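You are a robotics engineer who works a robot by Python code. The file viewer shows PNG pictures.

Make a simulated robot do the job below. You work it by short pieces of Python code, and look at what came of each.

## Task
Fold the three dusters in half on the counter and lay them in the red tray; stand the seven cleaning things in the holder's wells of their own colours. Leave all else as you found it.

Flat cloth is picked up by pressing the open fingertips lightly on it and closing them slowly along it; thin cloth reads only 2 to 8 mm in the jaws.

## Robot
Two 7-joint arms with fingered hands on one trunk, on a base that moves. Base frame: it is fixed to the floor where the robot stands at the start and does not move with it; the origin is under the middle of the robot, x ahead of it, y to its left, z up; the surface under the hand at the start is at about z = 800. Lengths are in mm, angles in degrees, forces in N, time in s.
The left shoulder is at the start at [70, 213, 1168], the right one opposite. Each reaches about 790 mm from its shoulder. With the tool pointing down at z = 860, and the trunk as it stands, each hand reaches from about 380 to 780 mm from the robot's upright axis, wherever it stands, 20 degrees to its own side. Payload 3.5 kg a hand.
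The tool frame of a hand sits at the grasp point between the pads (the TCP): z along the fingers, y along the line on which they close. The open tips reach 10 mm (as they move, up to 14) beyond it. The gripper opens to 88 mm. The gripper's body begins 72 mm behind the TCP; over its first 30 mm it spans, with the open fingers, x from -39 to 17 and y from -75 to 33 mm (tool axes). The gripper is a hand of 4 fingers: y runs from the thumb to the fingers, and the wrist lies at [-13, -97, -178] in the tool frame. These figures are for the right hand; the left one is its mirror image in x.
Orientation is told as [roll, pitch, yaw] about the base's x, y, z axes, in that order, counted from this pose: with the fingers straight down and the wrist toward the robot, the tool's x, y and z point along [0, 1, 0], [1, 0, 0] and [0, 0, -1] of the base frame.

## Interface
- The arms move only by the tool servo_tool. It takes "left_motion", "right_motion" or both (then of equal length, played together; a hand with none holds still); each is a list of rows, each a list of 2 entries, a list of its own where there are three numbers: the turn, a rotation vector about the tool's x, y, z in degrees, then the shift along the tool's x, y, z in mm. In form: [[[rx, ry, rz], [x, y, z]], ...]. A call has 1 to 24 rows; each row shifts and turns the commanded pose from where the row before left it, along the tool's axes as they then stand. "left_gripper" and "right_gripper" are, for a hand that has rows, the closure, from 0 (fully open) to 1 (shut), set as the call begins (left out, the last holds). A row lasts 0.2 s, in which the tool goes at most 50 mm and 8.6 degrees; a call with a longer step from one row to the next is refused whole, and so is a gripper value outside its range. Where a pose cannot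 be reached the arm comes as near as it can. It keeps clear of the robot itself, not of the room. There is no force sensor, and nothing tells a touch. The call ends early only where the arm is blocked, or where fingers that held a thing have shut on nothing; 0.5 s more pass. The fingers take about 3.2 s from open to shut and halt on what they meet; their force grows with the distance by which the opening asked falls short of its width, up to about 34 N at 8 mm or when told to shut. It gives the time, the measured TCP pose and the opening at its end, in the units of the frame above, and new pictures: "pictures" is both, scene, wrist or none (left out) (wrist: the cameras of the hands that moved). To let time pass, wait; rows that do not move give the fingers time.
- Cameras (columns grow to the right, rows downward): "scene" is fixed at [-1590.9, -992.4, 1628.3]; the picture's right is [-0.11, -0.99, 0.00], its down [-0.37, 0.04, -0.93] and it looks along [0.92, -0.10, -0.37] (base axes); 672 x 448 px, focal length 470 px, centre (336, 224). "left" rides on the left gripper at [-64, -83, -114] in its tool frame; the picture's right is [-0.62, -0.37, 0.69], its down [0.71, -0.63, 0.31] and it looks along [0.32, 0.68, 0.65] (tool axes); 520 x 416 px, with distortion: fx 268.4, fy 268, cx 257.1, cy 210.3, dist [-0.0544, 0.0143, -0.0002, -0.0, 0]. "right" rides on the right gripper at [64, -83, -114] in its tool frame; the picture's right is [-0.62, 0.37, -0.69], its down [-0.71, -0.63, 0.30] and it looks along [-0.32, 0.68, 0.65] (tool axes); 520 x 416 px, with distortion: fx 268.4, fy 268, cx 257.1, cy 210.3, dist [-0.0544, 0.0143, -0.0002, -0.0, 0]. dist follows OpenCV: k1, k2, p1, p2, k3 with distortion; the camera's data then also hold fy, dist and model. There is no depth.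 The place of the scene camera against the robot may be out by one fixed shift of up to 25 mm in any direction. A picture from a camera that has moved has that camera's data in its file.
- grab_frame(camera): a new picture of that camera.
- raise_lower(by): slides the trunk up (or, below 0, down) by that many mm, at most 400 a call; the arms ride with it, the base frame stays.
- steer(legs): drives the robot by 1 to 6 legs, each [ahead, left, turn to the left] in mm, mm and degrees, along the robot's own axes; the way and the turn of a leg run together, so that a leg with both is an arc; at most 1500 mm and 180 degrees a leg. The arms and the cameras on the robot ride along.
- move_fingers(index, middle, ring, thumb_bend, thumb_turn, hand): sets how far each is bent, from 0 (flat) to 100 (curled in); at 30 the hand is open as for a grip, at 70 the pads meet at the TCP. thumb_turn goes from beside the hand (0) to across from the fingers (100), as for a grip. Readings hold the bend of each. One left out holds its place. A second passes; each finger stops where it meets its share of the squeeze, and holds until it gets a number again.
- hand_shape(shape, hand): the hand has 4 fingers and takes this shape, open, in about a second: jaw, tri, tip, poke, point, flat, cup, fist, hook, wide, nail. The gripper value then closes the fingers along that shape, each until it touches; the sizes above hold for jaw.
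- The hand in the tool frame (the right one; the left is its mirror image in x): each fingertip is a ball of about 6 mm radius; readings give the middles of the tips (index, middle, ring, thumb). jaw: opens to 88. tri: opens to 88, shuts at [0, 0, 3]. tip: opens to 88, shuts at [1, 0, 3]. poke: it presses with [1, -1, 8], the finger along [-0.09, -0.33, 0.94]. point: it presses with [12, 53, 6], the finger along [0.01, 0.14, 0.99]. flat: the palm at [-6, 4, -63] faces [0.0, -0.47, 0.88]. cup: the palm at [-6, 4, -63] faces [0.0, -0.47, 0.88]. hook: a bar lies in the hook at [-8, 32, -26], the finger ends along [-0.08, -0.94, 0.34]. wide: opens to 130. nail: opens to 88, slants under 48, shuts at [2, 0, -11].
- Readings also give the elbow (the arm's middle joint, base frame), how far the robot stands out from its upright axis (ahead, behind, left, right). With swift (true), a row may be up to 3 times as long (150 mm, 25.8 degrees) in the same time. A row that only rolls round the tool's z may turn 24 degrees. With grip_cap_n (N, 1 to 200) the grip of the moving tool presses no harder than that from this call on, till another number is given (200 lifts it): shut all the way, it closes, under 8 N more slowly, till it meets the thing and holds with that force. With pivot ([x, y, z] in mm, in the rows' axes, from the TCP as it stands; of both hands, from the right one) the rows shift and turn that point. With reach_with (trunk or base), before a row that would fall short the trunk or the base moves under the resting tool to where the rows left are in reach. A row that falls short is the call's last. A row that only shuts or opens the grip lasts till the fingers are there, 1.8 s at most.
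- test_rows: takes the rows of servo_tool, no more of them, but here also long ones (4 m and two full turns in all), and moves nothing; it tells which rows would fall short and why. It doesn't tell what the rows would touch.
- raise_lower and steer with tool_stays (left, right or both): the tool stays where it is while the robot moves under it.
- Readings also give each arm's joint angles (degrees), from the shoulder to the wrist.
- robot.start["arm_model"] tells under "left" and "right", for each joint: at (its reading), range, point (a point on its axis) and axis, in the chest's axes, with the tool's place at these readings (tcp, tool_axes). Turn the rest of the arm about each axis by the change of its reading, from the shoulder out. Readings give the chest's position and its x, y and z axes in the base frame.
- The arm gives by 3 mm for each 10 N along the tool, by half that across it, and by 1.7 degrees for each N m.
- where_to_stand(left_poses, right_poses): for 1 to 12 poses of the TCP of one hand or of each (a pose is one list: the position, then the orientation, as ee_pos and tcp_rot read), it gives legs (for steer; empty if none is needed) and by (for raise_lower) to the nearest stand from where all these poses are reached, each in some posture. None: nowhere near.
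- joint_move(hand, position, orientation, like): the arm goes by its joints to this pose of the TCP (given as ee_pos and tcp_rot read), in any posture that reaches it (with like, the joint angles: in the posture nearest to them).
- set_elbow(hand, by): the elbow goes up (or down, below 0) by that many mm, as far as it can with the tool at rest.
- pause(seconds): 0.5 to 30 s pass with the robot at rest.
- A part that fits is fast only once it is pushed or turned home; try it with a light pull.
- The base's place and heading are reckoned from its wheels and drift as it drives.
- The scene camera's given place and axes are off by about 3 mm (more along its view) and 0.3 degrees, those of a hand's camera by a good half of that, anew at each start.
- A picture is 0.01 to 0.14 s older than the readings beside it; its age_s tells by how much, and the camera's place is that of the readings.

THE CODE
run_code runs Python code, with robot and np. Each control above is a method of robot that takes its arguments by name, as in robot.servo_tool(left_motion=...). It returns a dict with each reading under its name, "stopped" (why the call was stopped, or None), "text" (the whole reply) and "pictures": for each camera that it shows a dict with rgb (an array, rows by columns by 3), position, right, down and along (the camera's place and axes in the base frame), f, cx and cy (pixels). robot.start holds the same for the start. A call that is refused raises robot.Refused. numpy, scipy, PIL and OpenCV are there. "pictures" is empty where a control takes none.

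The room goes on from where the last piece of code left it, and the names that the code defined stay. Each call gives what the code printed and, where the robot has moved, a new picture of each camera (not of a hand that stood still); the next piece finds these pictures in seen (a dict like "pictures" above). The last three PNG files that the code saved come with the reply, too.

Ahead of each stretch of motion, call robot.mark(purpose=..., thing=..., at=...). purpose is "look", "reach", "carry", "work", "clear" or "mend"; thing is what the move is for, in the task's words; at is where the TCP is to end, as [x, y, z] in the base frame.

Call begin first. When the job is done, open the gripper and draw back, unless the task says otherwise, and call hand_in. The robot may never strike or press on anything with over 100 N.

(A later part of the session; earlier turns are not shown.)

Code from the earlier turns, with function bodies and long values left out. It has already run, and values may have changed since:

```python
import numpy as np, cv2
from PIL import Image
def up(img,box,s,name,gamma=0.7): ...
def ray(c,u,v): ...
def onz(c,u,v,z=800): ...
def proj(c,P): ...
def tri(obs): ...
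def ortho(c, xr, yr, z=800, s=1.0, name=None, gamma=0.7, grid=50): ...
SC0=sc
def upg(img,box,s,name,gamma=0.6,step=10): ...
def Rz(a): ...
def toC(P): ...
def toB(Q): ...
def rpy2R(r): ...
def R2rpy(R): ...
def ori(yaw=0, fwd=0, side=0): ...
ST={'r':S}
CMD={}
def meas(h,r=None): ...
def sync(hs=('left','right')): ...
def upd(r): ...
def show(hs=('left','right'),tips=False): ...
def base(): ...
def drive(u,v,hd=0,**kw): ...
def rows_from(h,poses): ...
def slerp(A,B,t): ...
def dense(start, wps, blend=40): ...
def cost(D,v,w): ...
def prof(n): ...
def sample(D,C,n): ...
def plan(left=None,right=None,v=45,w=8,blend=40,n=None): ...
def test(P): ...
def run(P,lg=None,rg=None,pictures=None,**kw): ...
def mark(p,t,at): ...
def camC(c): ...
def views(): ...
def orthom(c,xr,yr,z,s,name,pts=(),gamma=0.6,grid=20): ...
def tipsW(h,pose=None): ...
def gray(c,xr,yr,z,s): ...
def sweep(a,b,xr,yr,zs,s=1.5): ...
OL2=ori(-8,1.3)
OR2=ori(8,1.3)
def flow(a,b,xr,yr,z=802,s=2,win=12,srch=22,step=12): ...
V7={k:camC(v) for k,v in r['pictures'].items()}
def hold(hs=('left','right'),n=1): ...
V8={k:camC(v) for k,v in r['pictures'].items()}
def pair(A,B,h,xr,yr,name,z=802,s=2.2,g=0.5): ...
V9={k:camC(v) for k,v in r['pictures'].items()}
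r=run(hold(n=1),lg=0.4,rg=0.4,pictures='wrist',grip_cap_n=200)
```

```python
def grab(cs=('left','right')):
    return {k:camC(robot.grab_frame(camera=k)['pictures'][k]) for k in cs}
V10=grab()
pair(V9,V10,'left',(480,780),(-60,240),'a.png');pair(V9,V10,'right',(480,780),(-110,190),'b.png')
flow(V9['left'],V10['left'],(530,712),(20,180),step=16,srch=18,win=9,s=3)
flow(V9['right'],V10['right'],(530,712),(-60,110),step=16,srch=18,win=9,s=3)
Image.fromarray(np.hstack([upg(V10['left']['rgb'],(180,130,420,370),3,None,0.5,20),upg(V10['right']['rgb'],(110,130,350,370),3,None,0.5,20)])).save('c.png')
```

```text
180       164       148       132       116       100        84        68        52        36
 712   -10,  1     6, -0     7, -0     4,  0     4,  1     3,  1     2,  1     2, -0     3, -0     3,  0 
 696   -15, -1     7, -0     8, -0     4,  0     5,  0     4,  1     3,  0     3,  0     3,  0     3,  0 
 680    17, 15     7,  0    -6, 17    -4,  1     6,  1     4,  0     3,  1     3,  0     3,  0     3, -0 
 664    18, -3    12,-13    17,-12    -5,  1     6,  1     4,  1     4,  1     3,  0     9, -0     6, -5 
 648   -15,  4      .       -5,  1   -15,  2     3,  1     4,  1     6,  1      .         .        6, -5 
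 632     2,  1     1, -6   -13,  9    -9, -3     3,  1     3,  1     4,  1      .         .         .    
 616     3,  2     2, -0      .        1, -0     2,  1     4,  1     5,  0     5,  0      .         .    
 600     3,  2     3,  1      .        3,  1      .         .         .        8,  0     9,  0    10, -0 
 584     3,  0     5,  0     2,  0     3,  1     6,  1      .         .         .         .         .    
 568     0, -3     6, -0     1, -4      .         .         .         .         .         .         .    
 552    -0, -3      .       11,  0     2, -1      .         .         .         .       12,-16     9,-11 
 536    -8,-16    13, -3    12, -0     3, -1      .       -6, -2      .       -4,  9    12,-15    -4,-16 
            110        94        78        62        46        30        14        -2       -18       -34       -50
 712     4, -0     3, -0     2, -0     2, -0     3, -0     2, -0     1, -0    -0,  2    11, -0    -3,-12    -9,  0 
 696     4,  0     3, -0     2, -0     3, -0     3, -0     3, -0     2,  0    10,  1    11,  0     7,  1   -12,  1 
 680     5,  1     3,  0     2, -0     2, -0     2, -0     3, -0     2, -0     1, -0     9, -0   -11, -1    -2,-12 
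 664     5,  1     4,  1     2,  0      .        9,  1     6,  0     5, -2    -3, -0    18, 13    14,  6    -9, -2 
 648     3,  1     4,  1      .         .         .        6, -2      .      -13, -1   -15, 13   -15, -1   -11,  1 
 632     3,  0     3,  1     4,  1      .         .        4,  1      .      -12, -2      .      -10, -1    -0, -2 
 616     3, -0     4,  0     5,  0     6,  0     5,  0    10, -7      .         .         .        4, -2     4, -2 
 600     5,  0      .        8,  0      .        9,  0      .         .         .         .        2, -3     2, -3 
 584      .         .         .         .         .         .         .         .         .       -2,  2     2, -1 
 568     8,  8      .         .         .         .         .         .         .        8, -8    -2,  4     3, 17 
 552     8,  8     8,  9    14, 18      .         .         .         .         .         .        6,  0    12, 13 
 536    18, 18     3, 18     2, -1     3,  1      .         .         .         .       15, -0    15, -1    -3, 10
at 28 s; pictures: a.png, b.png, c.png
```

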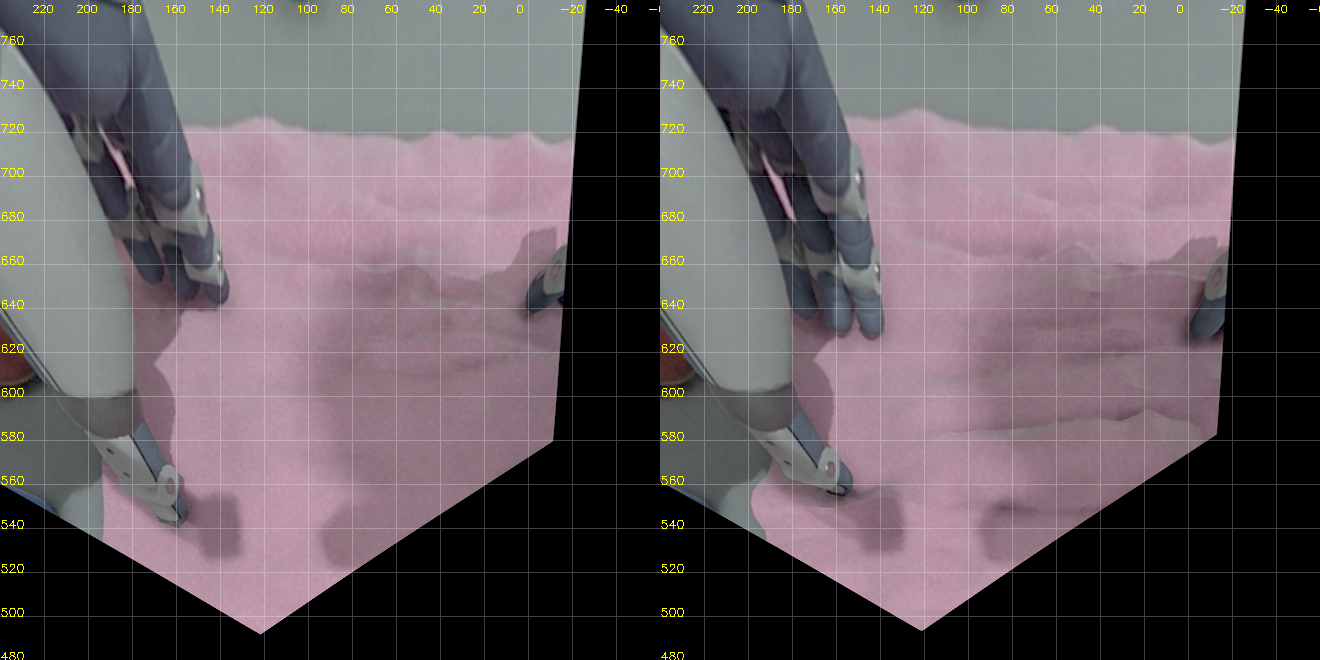

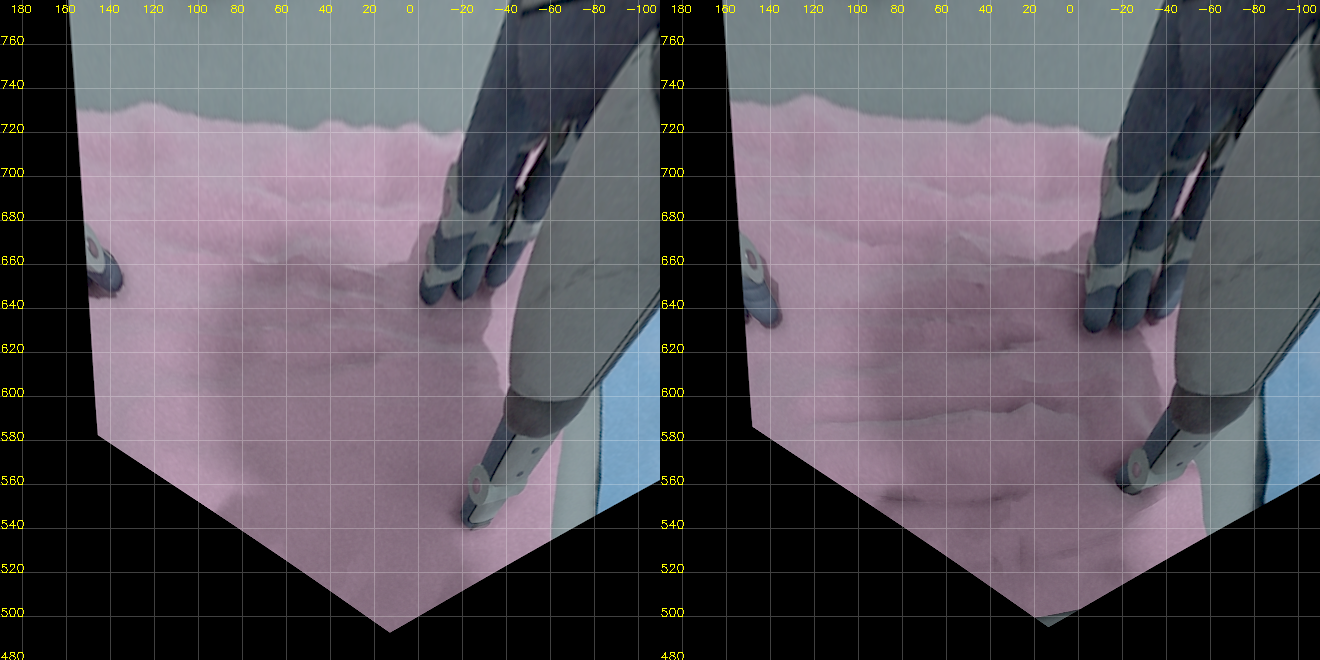

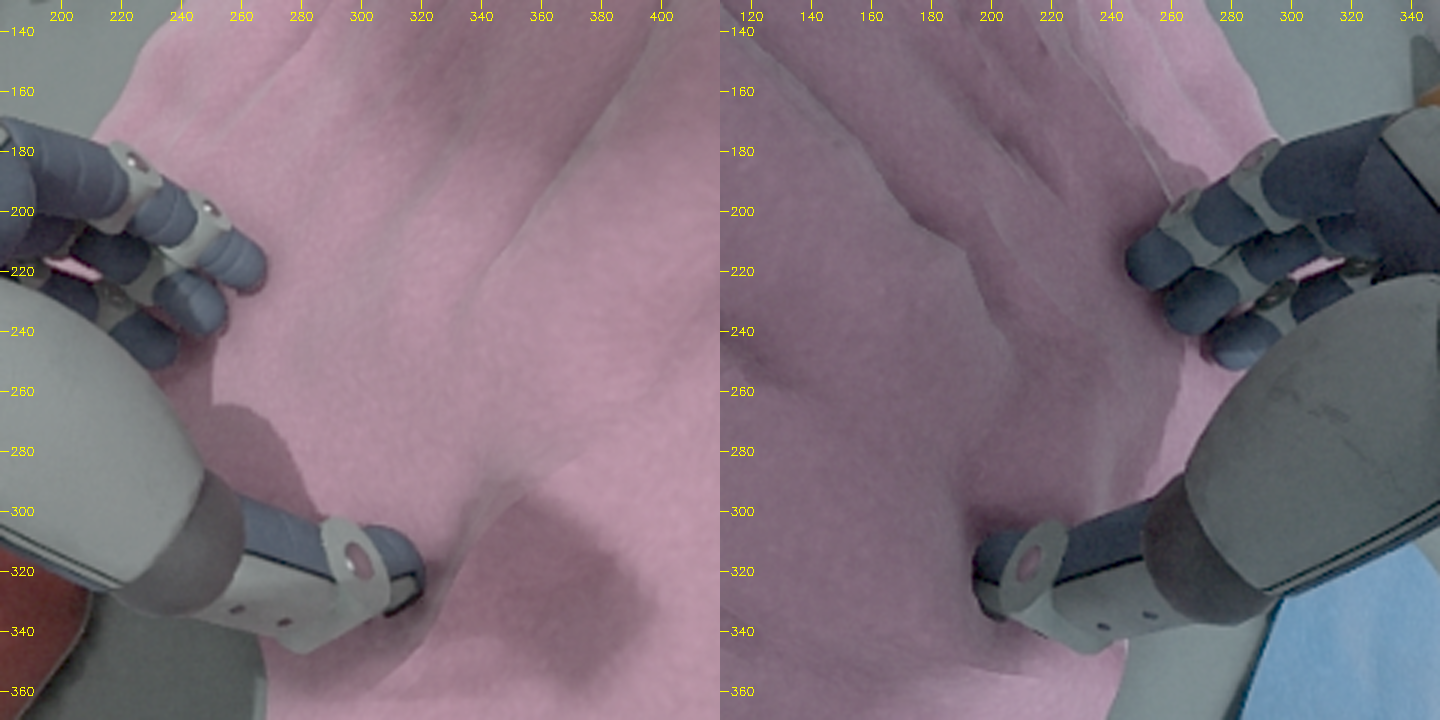

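```python
s10=robot.grab_frame(camera='scene')['pictures']['scene']
a=upg(SC0['rgb'],(60,195,170,245),10,None);b=upg(s10['rgb'],(60,195,170,245),10,None)
Image.fromarray(np.vstack([a,b])).save('c.png')
upg(V10['left']['rgb'],(130,0,520,416),2.4,'a.png',0.55,20);upg(V10['right']['rgb'],(0,0,390,416),2.4,'b.png',0.45,20)
```

```text
at 28 s; pictures: c.png, a.png, b.png
```

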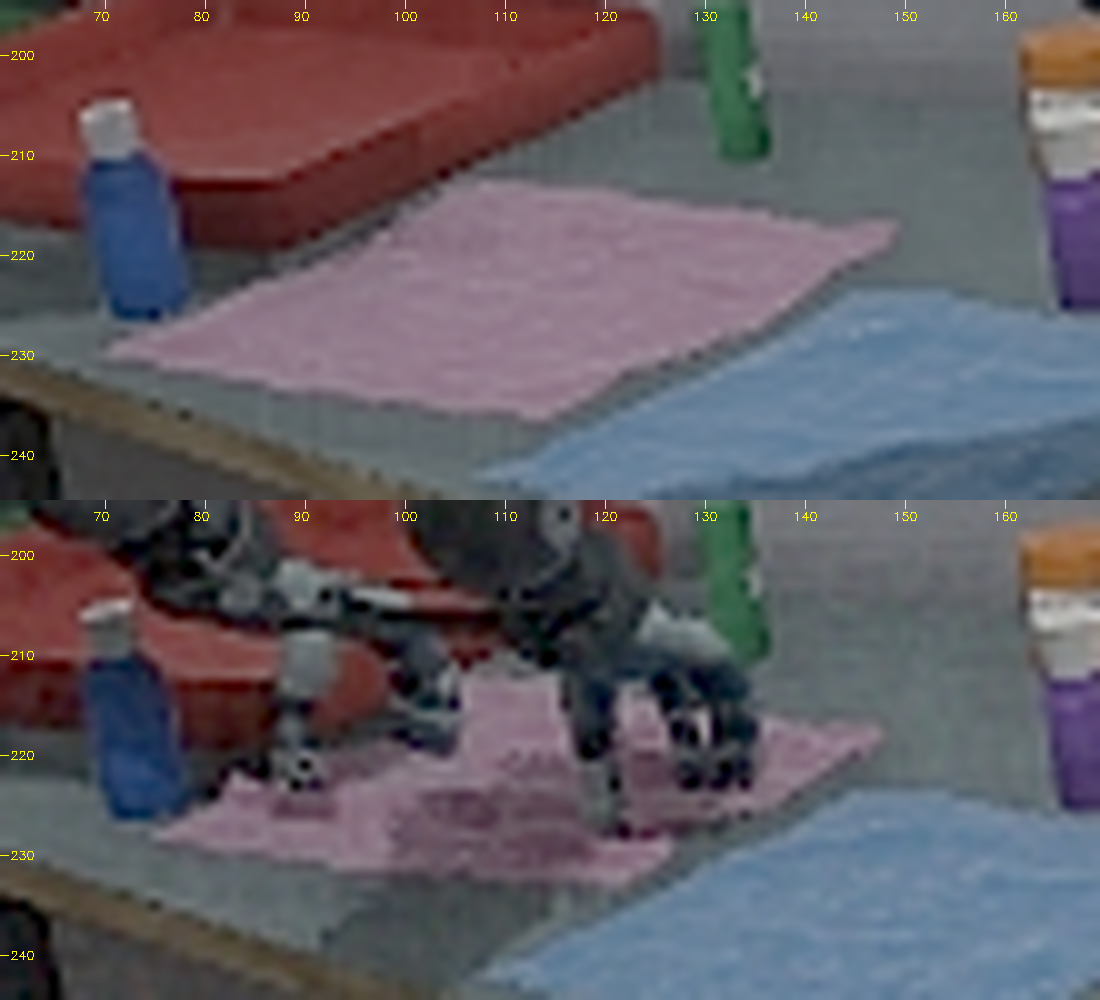

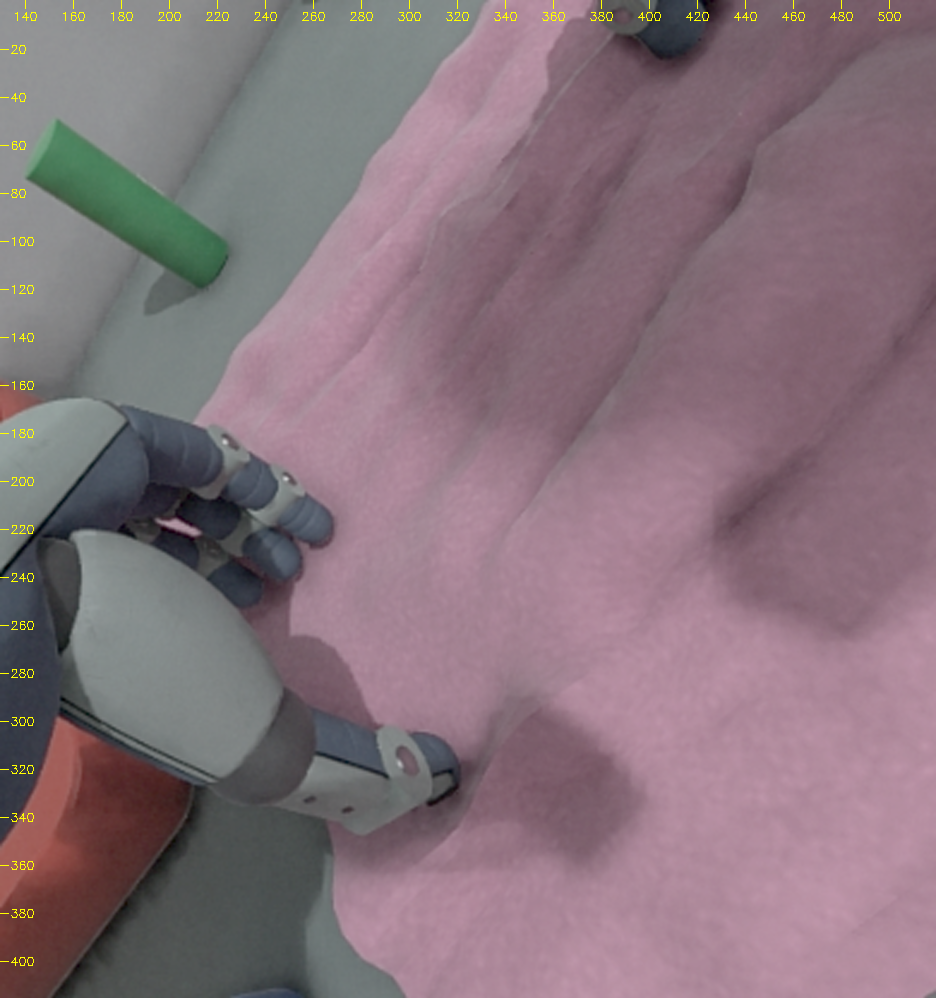

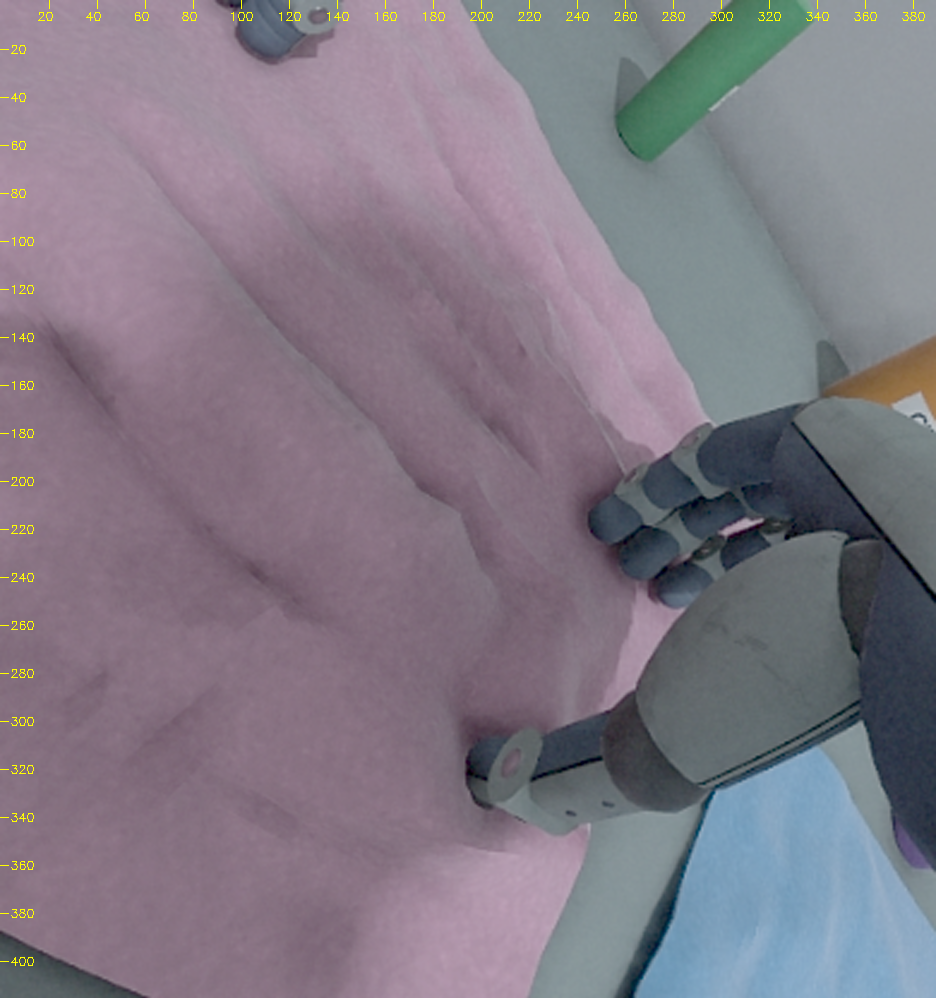

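```python
def run2(P,lg=None,rg=None,pictures=None,**kw):
    # like run, but a lost-hold notice (fingers slipping on along the cloth) is not an error
    try: return run(P,lg,rg,pictures,**kw)
    except RuntimeError:
        if 'held thing' in (ST['r']['stopped'] or ''): return ST['r']
        raise
mark('work','pink duster',[596,152,806])
OL=ori(-8,0.0);OR=ori(8,0.0)
r=run2(plan(left=[([596,152,805.5],OL)],right=[([596,-17,807.5],OR)],v=5)); show(tips=True)
r=run2(hold(n=1),lg=0.72,rg=0.72,grip_cap_n=7.5); show(tips=True); print(r['t'])
V11=grab()
pair(V10,V11,'left',(480,780),(-60,240),'a.png');pair(V10,V11,'right',(480,780),(-110,190),'b.png')
Image.fromarray(np.hstack([upg(V11['left']['rgb'],(180,130,420,370),3,None,0.5,20),upg(V11['right']['rgb'],(110,130,350,370),3,None,0.5,20)])).save('c.png')
```

```text
left pos [594.6 151.6 808.4] rpy [-0.1 -0.1 -8.2] err [-1.4 -0.4  2.9] w 55.2 bend [46.0, 45.0, 46.0, 44.0, 99.0] q [ 98.  20.  50.  98.  37.  32. -26.]
   tips [[-4.7, 33.2, 2.7], [9.3, 33.7, 3.2], [23.2, 33.2, 0.6], [-0.4, -35.4, 2.3]]
right pos [595.5 -16.4 809.9] rpy [ 0.1 -0.4  8. ] err [-0.5  0.6  2.4] w 54.4 bend [46.0, 45.0, 46.0, 46.0, 99.0] q [114.  -9.  14. 100.  12.  23.   4.]
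   tips [[4.8, 33.4, 2.3], [-8.4, 33.6, 2.5], [-22.5, 32.9, 1.6], [0.3, -36.0, 2.7]]
left pos [593.5 151.9 808.7] rpy [ 0.  -0.1 -8.4] err [-2.5 -0.1  3.2] w 51.2 bend [46.0, 47.0, 46.0, 47.0, 100.0] q [ 98.  20.  50.  99.  37.  32. -26.]
   tips [[-4.9, 31.9, 2.6], [8.7, 31.4, 3.0], [23.2, 33.2, 0.6], [0.5, -31.7, 3.5]]
right pos [596.3 -16.6 810.7] rpy [ 0.  -0.7  8. ] err [0.3 0.4 3.2] w 21.0 bend [65.0, 57.0, 66.0, 61.0, 100.0] q [114.  -9.  14. 100.  12.  23.   4.]
   tips [[5.4, 12.8, 2.2], [-8.6, 19.7, 3.6], [-23.3, 10.3, 0.0], [0.1, -14.1, 2.1]]
34.1
at 34 s; pictures: scene, right, left, a.png, b.png, c.png
```

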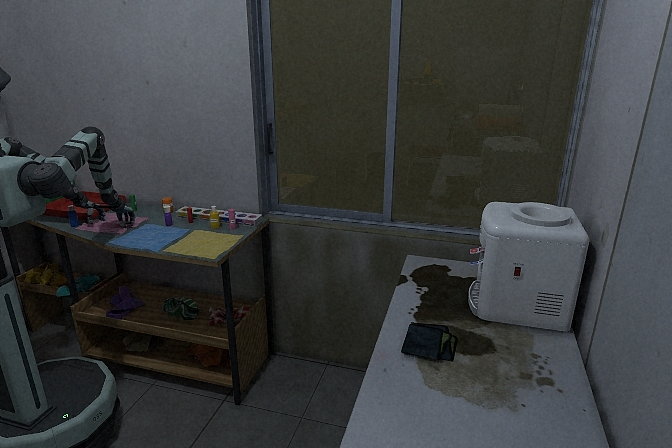

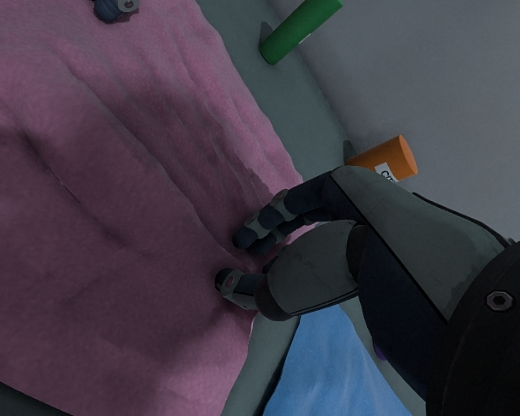

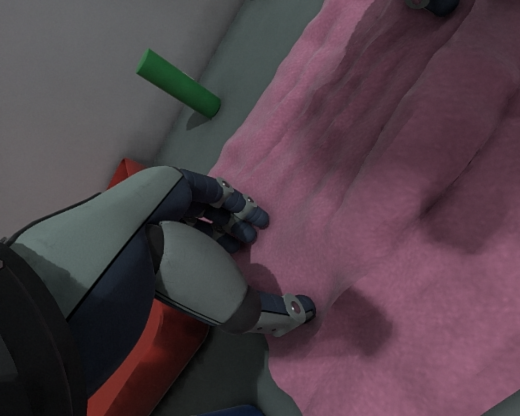

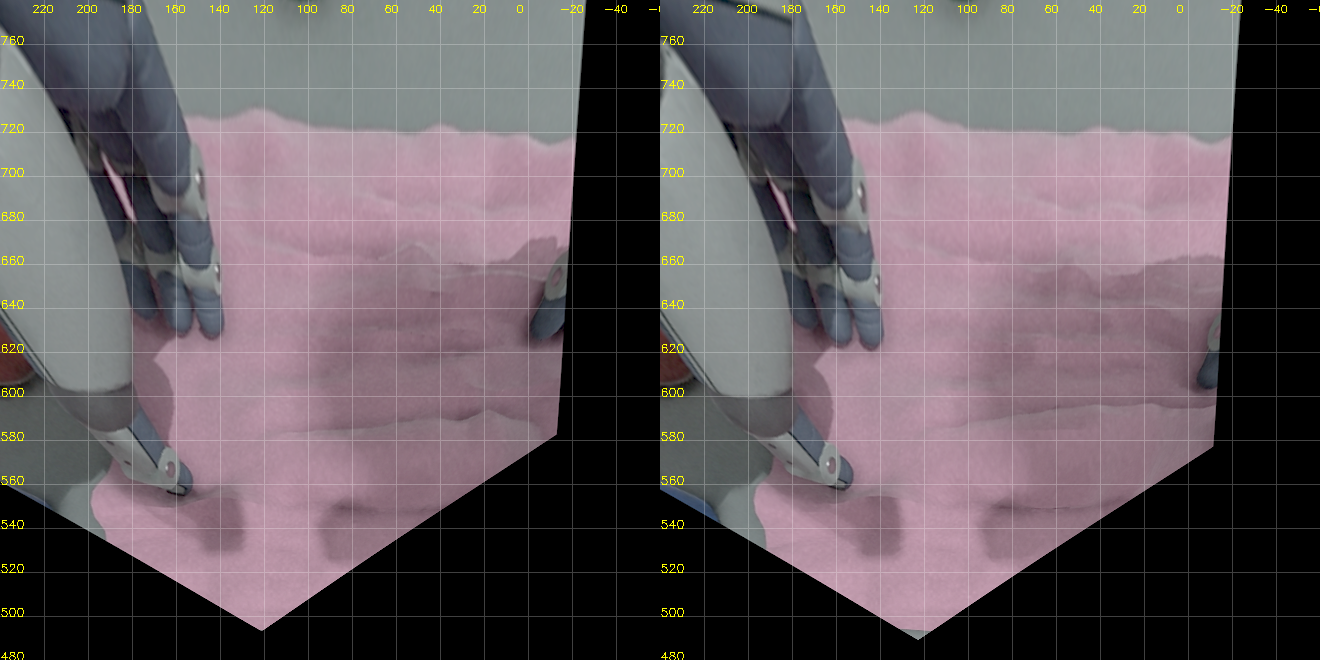

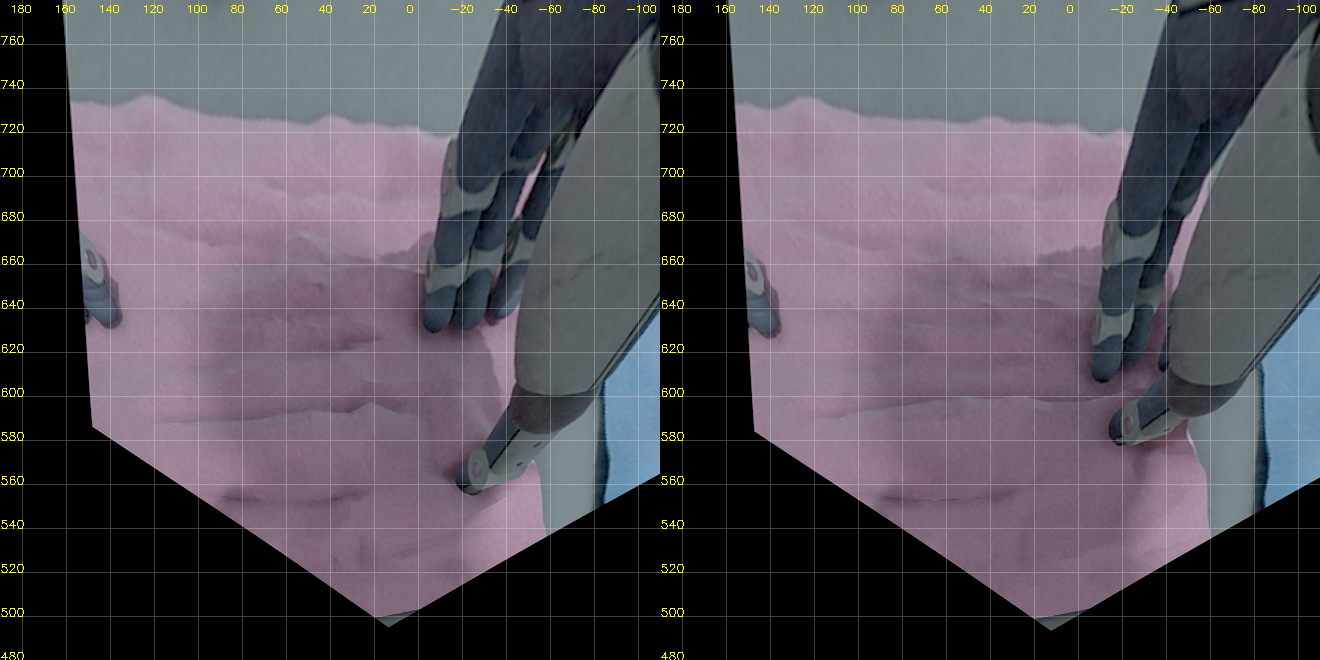

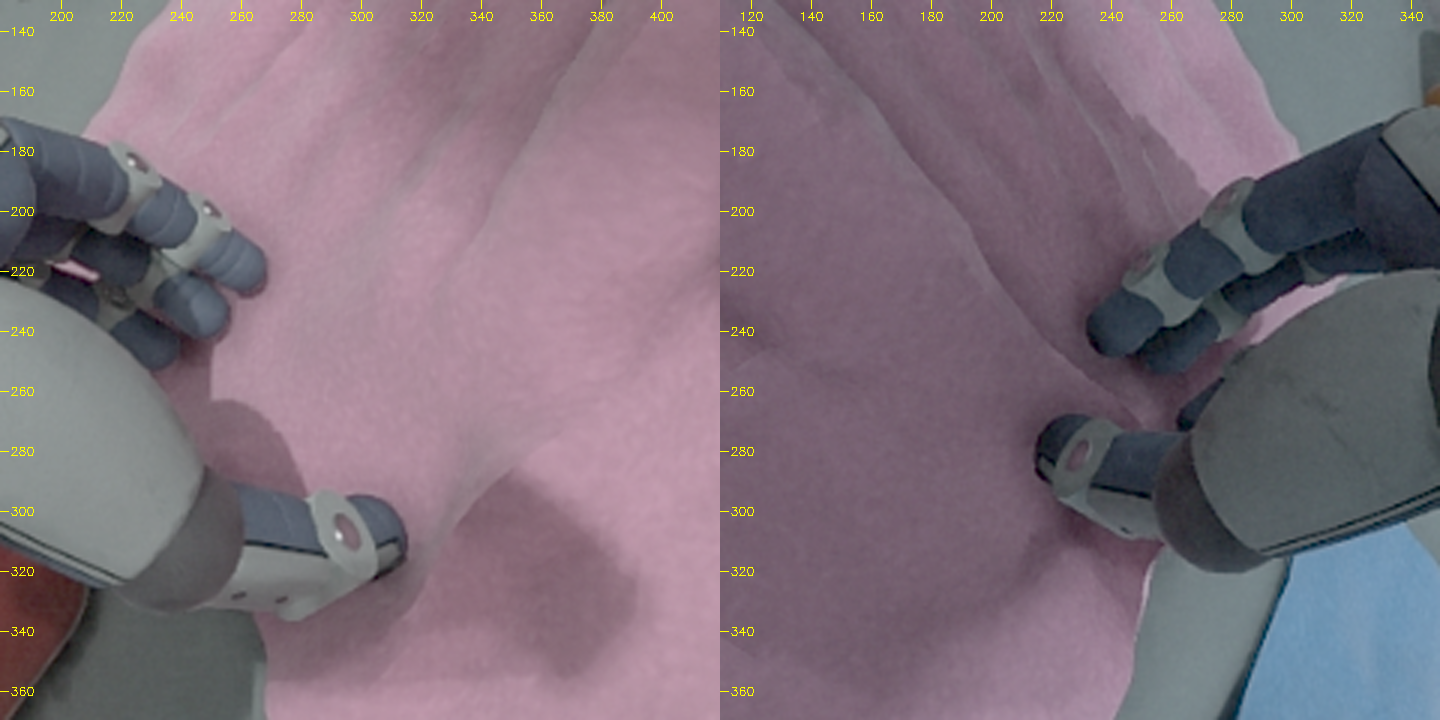

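```python
r=run2(plan(left=[([595,152,808.0],OL)],right=[([596,-17,809.7],OR)],v=5)); show(tips=True)
r=run2(hold(n=1),lg=1,rg=1,grip_cap_n=7.5); show(tips=True); print(r['t'])
V12=grab()
pair(V11,V12,'left',(480,780),(-60,240),'a.png');pair(V11,V12,'right',(480,780),(-110,190),'b.png')
Image.fromarray(np.hstack([upg(V12['left']['rgb'],(180,130,420,370),3,None,0.5,20),upg(V12['right']['rgb'],(110,130,350,370),3,None,0.5,20)])).save('c.png')
```

```text
left pos [592.9 151.9 808.9] rpy [ 0.   0.  -8.4] err [-2.1 -0.1  0.9] w 51.2 bend [46.0, 46.0, 46.0, 47.0, 100.0] q [ 98.  20.  50.  99.  37.  32. -26.]
   tips [[-4.9, 31.9, 2.6], [8.8, 31.7, 3.3], [23.2, 33.2, 0.6], [-0.2, -31.7, 3.4]]
right pos [596.2 -16.6 810.9] rpy [ 0.  -0.5  8. ] err [0.2 0.4 1.2] w 20.6 bend [65.0, 57.0, 66.0, 61.0, 100.0] q [114.  -9.  14. 100.  12.  23.   4.]
   tips [[5.4, 12.8, 2.2], [-8.6, 19.7, 3.6], [-23.3, 10.3, 0.0], [0.7, -15.2, 2.1]]
left pos [592.5 151.6 808.9] rpy [ 0.  -0.1 -8.4] err [-2.5 -0.4  0.9] w 54.0 bend [46.0, 46.0, 46.0, 45.0, 99.0] q [ 98.  20.  50.  99.  37.  32. -26.]
   tips [[-4.9, 31.9, 2.6], [8.6, 32.5, 3.1], [23.2, 33.2, 0.6], [-0.1, -33.9, 3.0]]
right pos [594.7 -17.2 810. ] rpy [ 0.  -0.3  8. ] err [-1.3 -0.2  0.3] w 16.6 bend [70.0, 62.0, 68.0, 64.0, 100.0] q [114.  -9.  14. 100.  12.  23.   4.]
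   tips [[5.1, 7.0, 2.3], [-9.0, 15.6, 3.3], [-22.4, 7.9, 0.0], [1.2, -7.0, 0.0]]
40.0
at 40 s; pictures: scene, right, a.png, b.png, c.png
```

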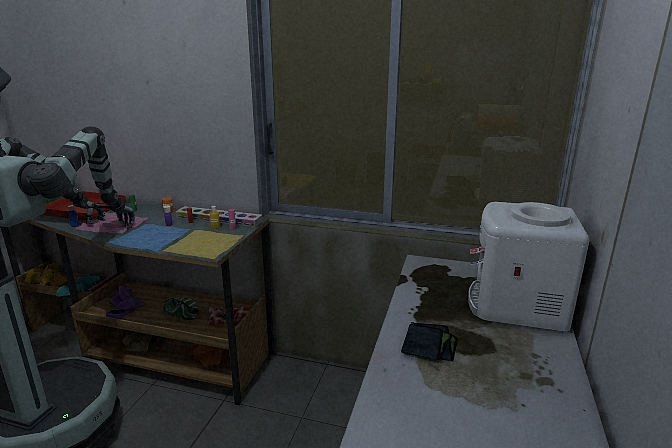

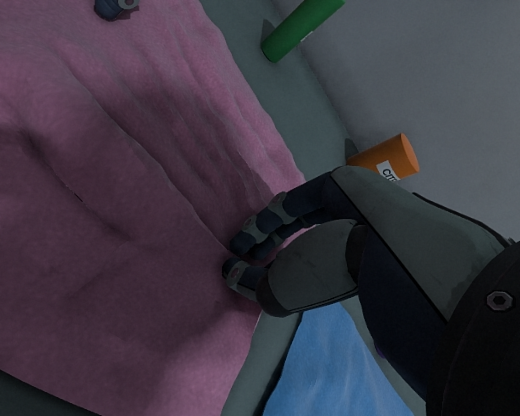

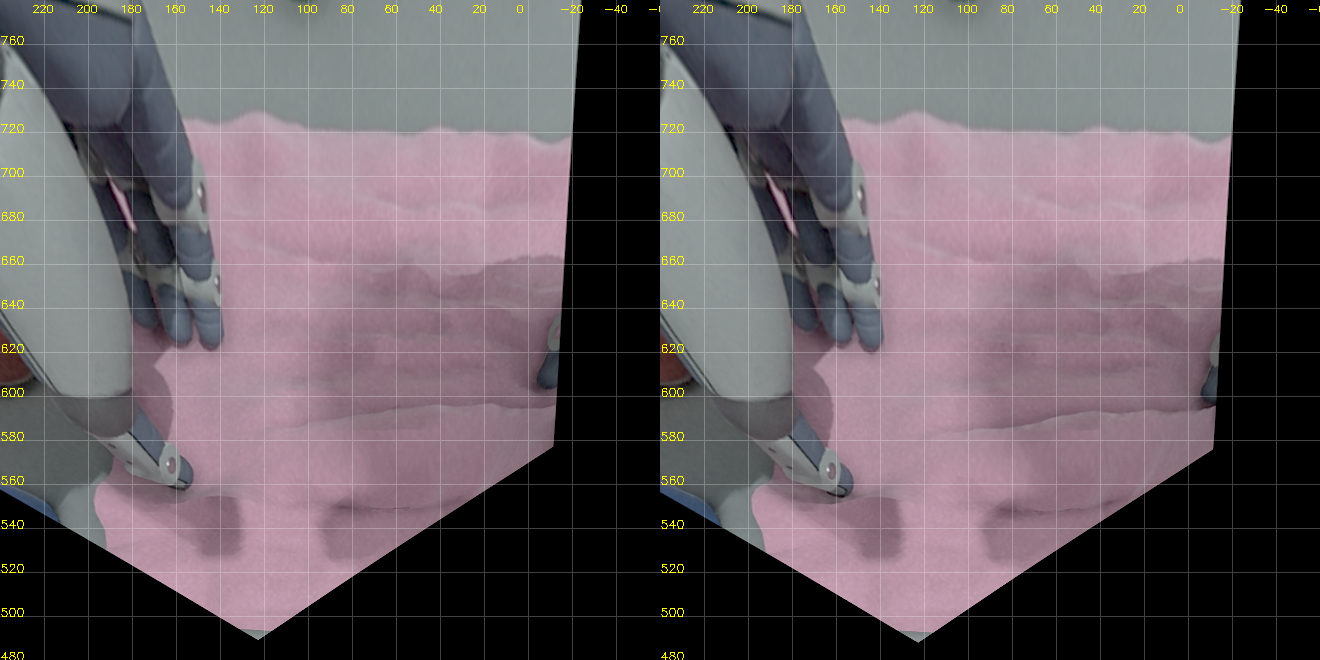

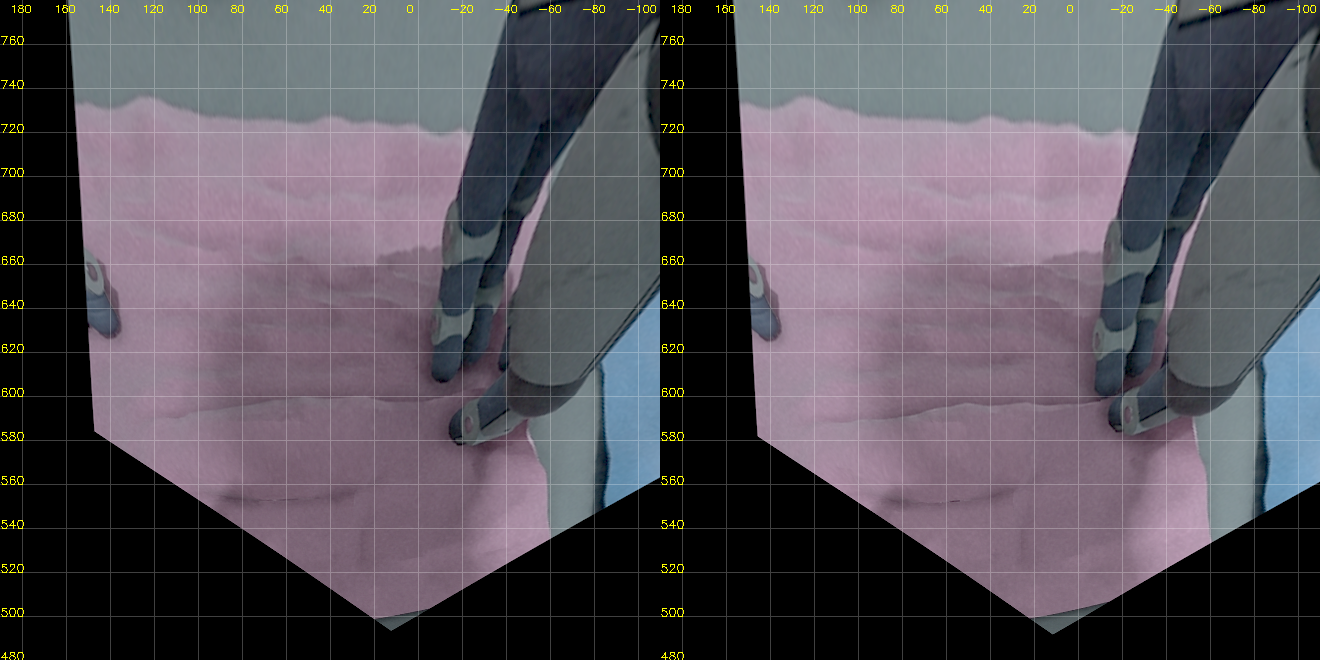

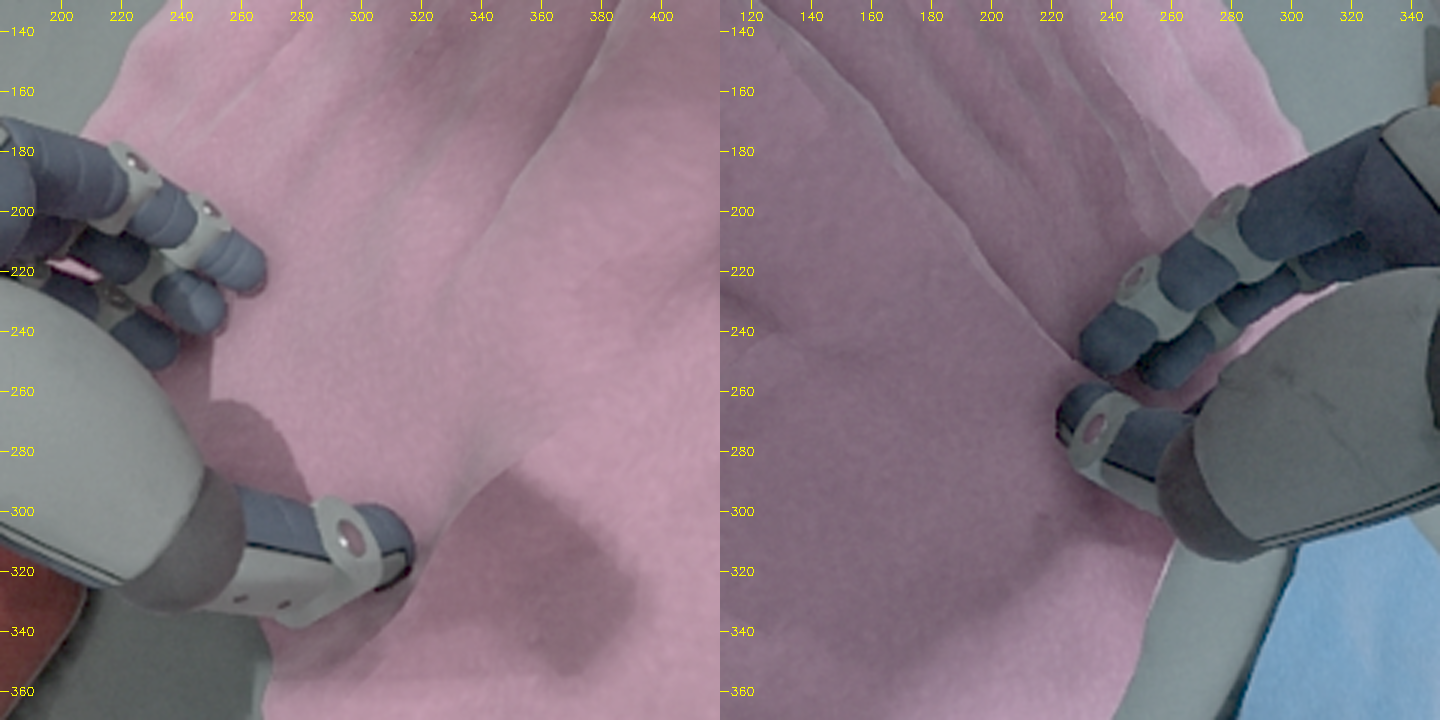

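```python
mark('work','pink duster',[595,152,834])
r=run2(plan(left=[([595,152,834],OL)],right=[([596,-17,835],OR)],v=7)); show(tips=True); print(r['t'])
V13=grab()
pair(V12,V13,'left',(480,780),(-60,240),'a.png');pair(V12,V13,'right',(480,780),(-110,190),'b.png')
```

```text
STOPPED stopped in row 6 (right hand): the held thing left the tool; the commanded pose is now the measured one
t: 41.8
left_ee_pos: [605.1, -85.3, 831.3]
left_tcp_rot: [0.0, 0.1, -30.9]
left_width: 53.0
left_shape: jaw
left_bend: [46.0, 46.0, 46.0, 45.0, 100.0]
left_fingertips: [[-4.9, 31.9, 2.6], [8.6, 32.5, 3.1], [23.2, 33.2, 0.6], [-0.4, -33.1, 3.2]]
left_joint angles: [101.7, 21.3, 51.1, 101.9, 40.1, 30.6, -23.7]
left_elbow: [520.1, 178.1, 1208.9]
right_ee_pos: [541.8, -242.9, 832.6]
right_tcp_rot: [0.1, 0.1, -14.5]
right_width: 0.0
right_shape: jaw
right_bend: [70.0, 71.0, 71.0, 70.0, 100.0]
right_fingertips: [[6.4, 2.8, 4.0], [-9.1, 4.0, 3.1], [-23.1, 3.4, 0.4], [0.4, -4.6, 3.3]]
right_joint angles: [118.9, -8.5, 14.9, 103.2, 11.9, 21.5, 4.3]
right_elbow: [331.8, -243.0, 1285.0]
left joints allow a turn about the tool's z of: [160.0, -60.0]
right joints allow a turn about the tool's z of: [70.0, -150.0]
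trunk travel left (down, up): [-732.0, 108.0]
robot x, y, heading: [77.4, 37.4, -22.4]
stands out: [590.0, 260.0, 370.0, 270.0]
chest position: [85.2, 34.1, 1168.9]
chest axes: [[0.9241, -0.382, -0.0037], [0.382, 0.9241, -0.0004], [0.0036, -0.0011, 1.0]]
stopped in row 6 (right hand): the held thing left the tool; the commanded pose is now the measured one
left pos [591.7 152.8 831.3] rpy [-0.   0.1 -8.4] err [0. 0. 0.] w 53.0 bend [46.0, 46.0, 46.0, 45.0, 100.0] q [102.  21.  51. 102.  40.  31. -24.]
   tips [[-4.9, 31.9, 2.6], [8.6, 32.5, 3.1], [23.2, 33.2, 0.6], [-0.4, -33.1, 3.2]]
right pos [593.5 -17.1 832.6] rpy [0.1 0.1 8. ] err [0. 0. 0.] w 0.0 bend [70.0, 71.0, 71.0, 70.0, 100.0] q [119.  -8.  15. 103.  12.  22.   4.]
   tips [[6.4, 2.8, 4.0], [-9.1, 4.0, 3.1], [-23.1, 3.4, 0.4], [0.4, -4.6, 3.3]]
41.8
at 43 s; pictures: scene, right, left, a.png, b.png
```

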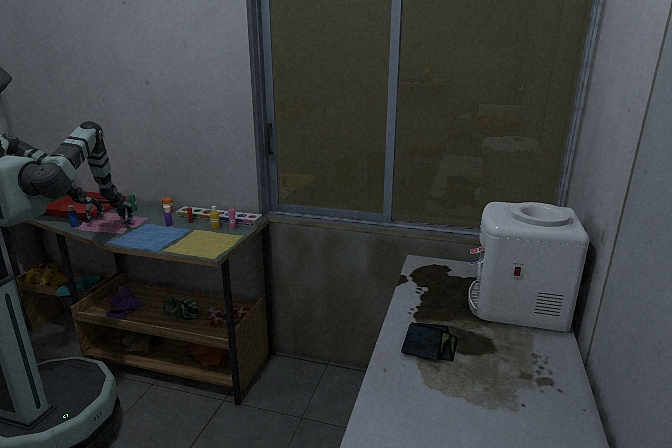

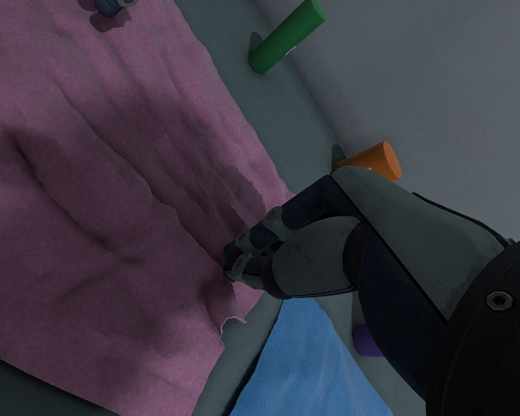

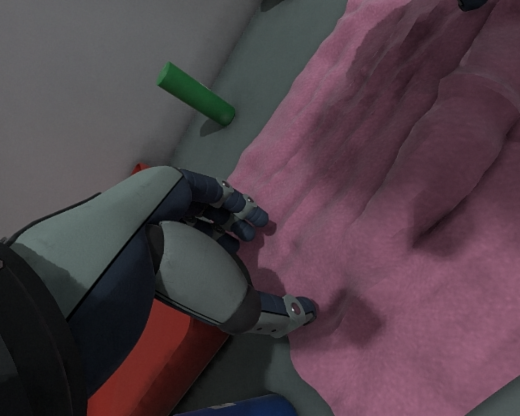

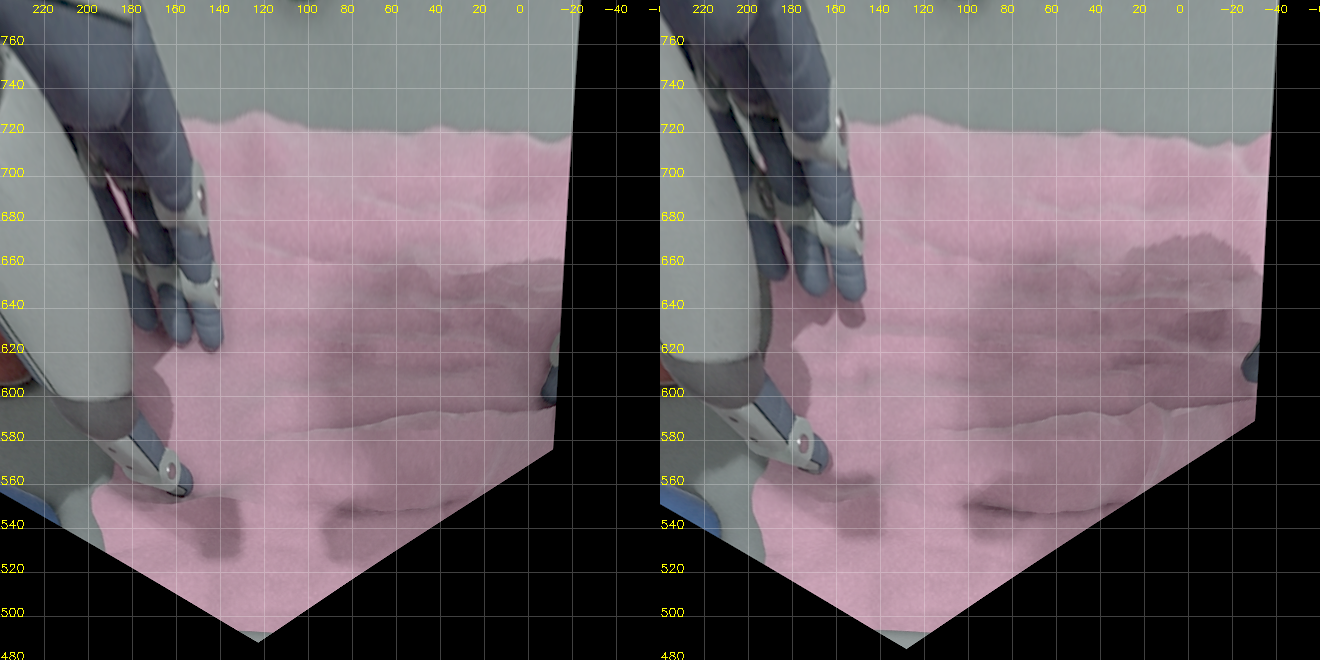

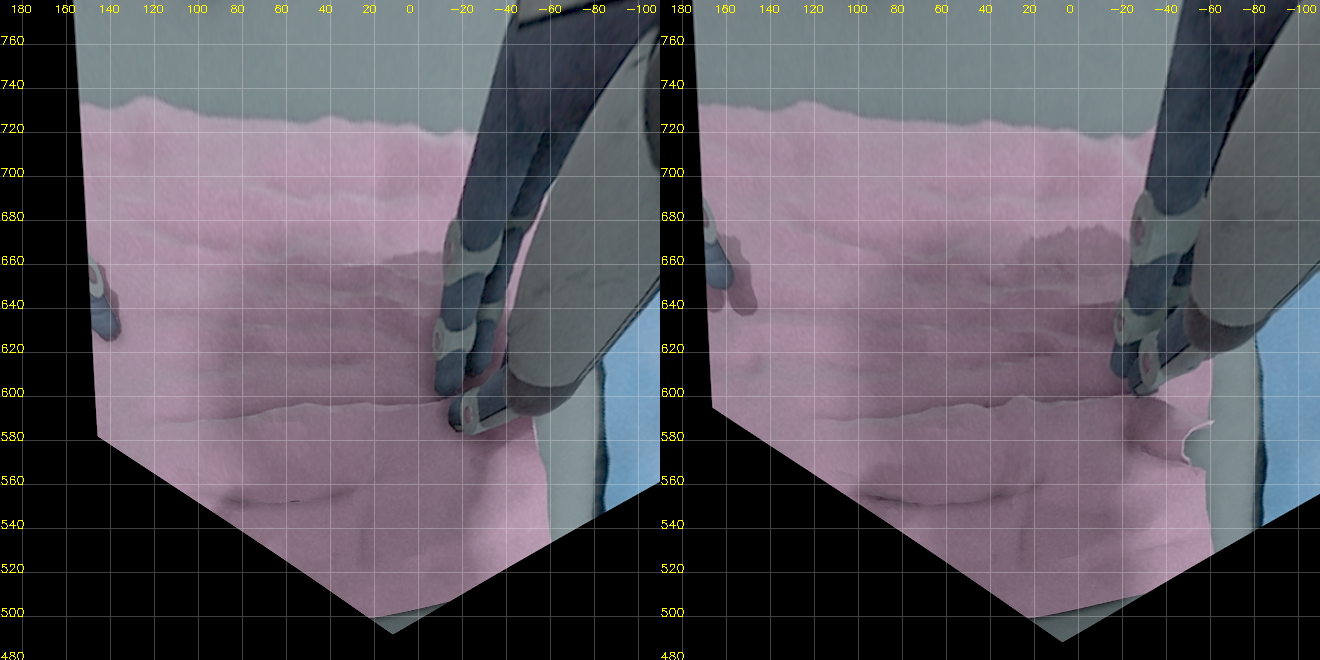

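```python
s13=robot.grab_frame(camera='scene')['pictures']['scene']
upg(s13['rgb'],(60,195,170,245),10,'c.png')
upg(V13['left']['rgb'],(130,0,520,416),2.4,'a.png',0.55,20);upg(V13['right']['rgb'],(0,0,390,416),2.4,'b.png',0.45,20)
for h in ('left','right'):
    print(h)
    for u in range(500,700,15):
        print(u,[sweep(V12[h],V13[h],(u-9,u+9),(v-15,v+15),np.arange(796,830,1.),2.5) for v in ((130,90,50) if h=='left' else (80,45,10))])
```

```text
left
code11:11: RuntimeWarning: invalid value encountered in scalar divide
  out.append((A*B).sum()/np.sqrt((A*A).sum()*(B*B).sum()))
500 [(796.0, 0.29), (797.0, 0.68), (796.0, nan)]
515 [(803.0, 0.82), (796.0, 0.69), (796.0, nan)]
530 [(803.0, 0.35), (823.0, 0.46), (796.0, 0.66)]
545 [(800.0, 0.13), (800.0, 0.52), (796.0, 0.62)]
560 [(828.0, 0.14), (822.0, 0.54), (826.0, 0.44)]
575 [(828.0, 0.03), (806.0, 0.41), (814.0, 0.34)]
590 [(828.0, 0.05), (798.0, 0.75), (800.0, 0.64)]
605 [(829.0, 0.12), (807.0, 0.62), (804.0, 0.53)]
620 [(820.0, 0.16), (805.0, 0.59), (802.0, 0.63)]
635 [(799.0, 0.1), (805.0, 0.7), (802.0, 0.63)]
650 [(807.0, 0.08), (801.0, 0.73), (799.0, 0.51)]
665 [(824.0, 0.4), (802.0, 0.84), (807.0, 0.77)]
680 [(800.0, 0.35), (808.0, 0.79), (807.0, 0.81)]
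695 [(805.0, 0.58), (808.0, 0.6), (808.0, 0.74)]
right
500 [(796.0, nan), (829.0, 0.91), (796.0, 0.59)]
515 [(796.0, nan), (829.0, 0.91), (816.0, 0.77)]
530 [(829.0, 0.93), (828.0, 0.92), (813.0, 0.76)]
545 [(829.0, 0.92), (816.0, 0.74), (813.0, 0.62)]
560 [(806.0, 0.42), (803.0, 0.42), (817.0, 0.3)]
575 [(809.0, 0.16), (818.0, 0.24), (811.0, 0.23)]
590 [(798.0, 0.78), (805.0, 0.66), (800.0, 0.22)]
605 [(797.0, 0.58), (801.0, 0.61), (796.0, 0.27)]
620 [(805.0, 0.63), (802.0, 0.44), (796.0, 0.17)]
635 [(804.0, 0.71), (801.0, 0.48), (819.0, 0.07)]
650 [(803.0, 0.56), (798.0, 0.42), (803.0, 0.12)]
665 [(802.0, 0.68), (806.0, 0.63), (807.0, 0.23)]
680 [(809.0, 0.74), (807.0, 0.63), (808.0, 0.74)]
695 [(808.0, 0.58), (810.0, 0.67), (812.0, 0.71)]
at 45 s; pictures: c.png, a.png, b.png
```

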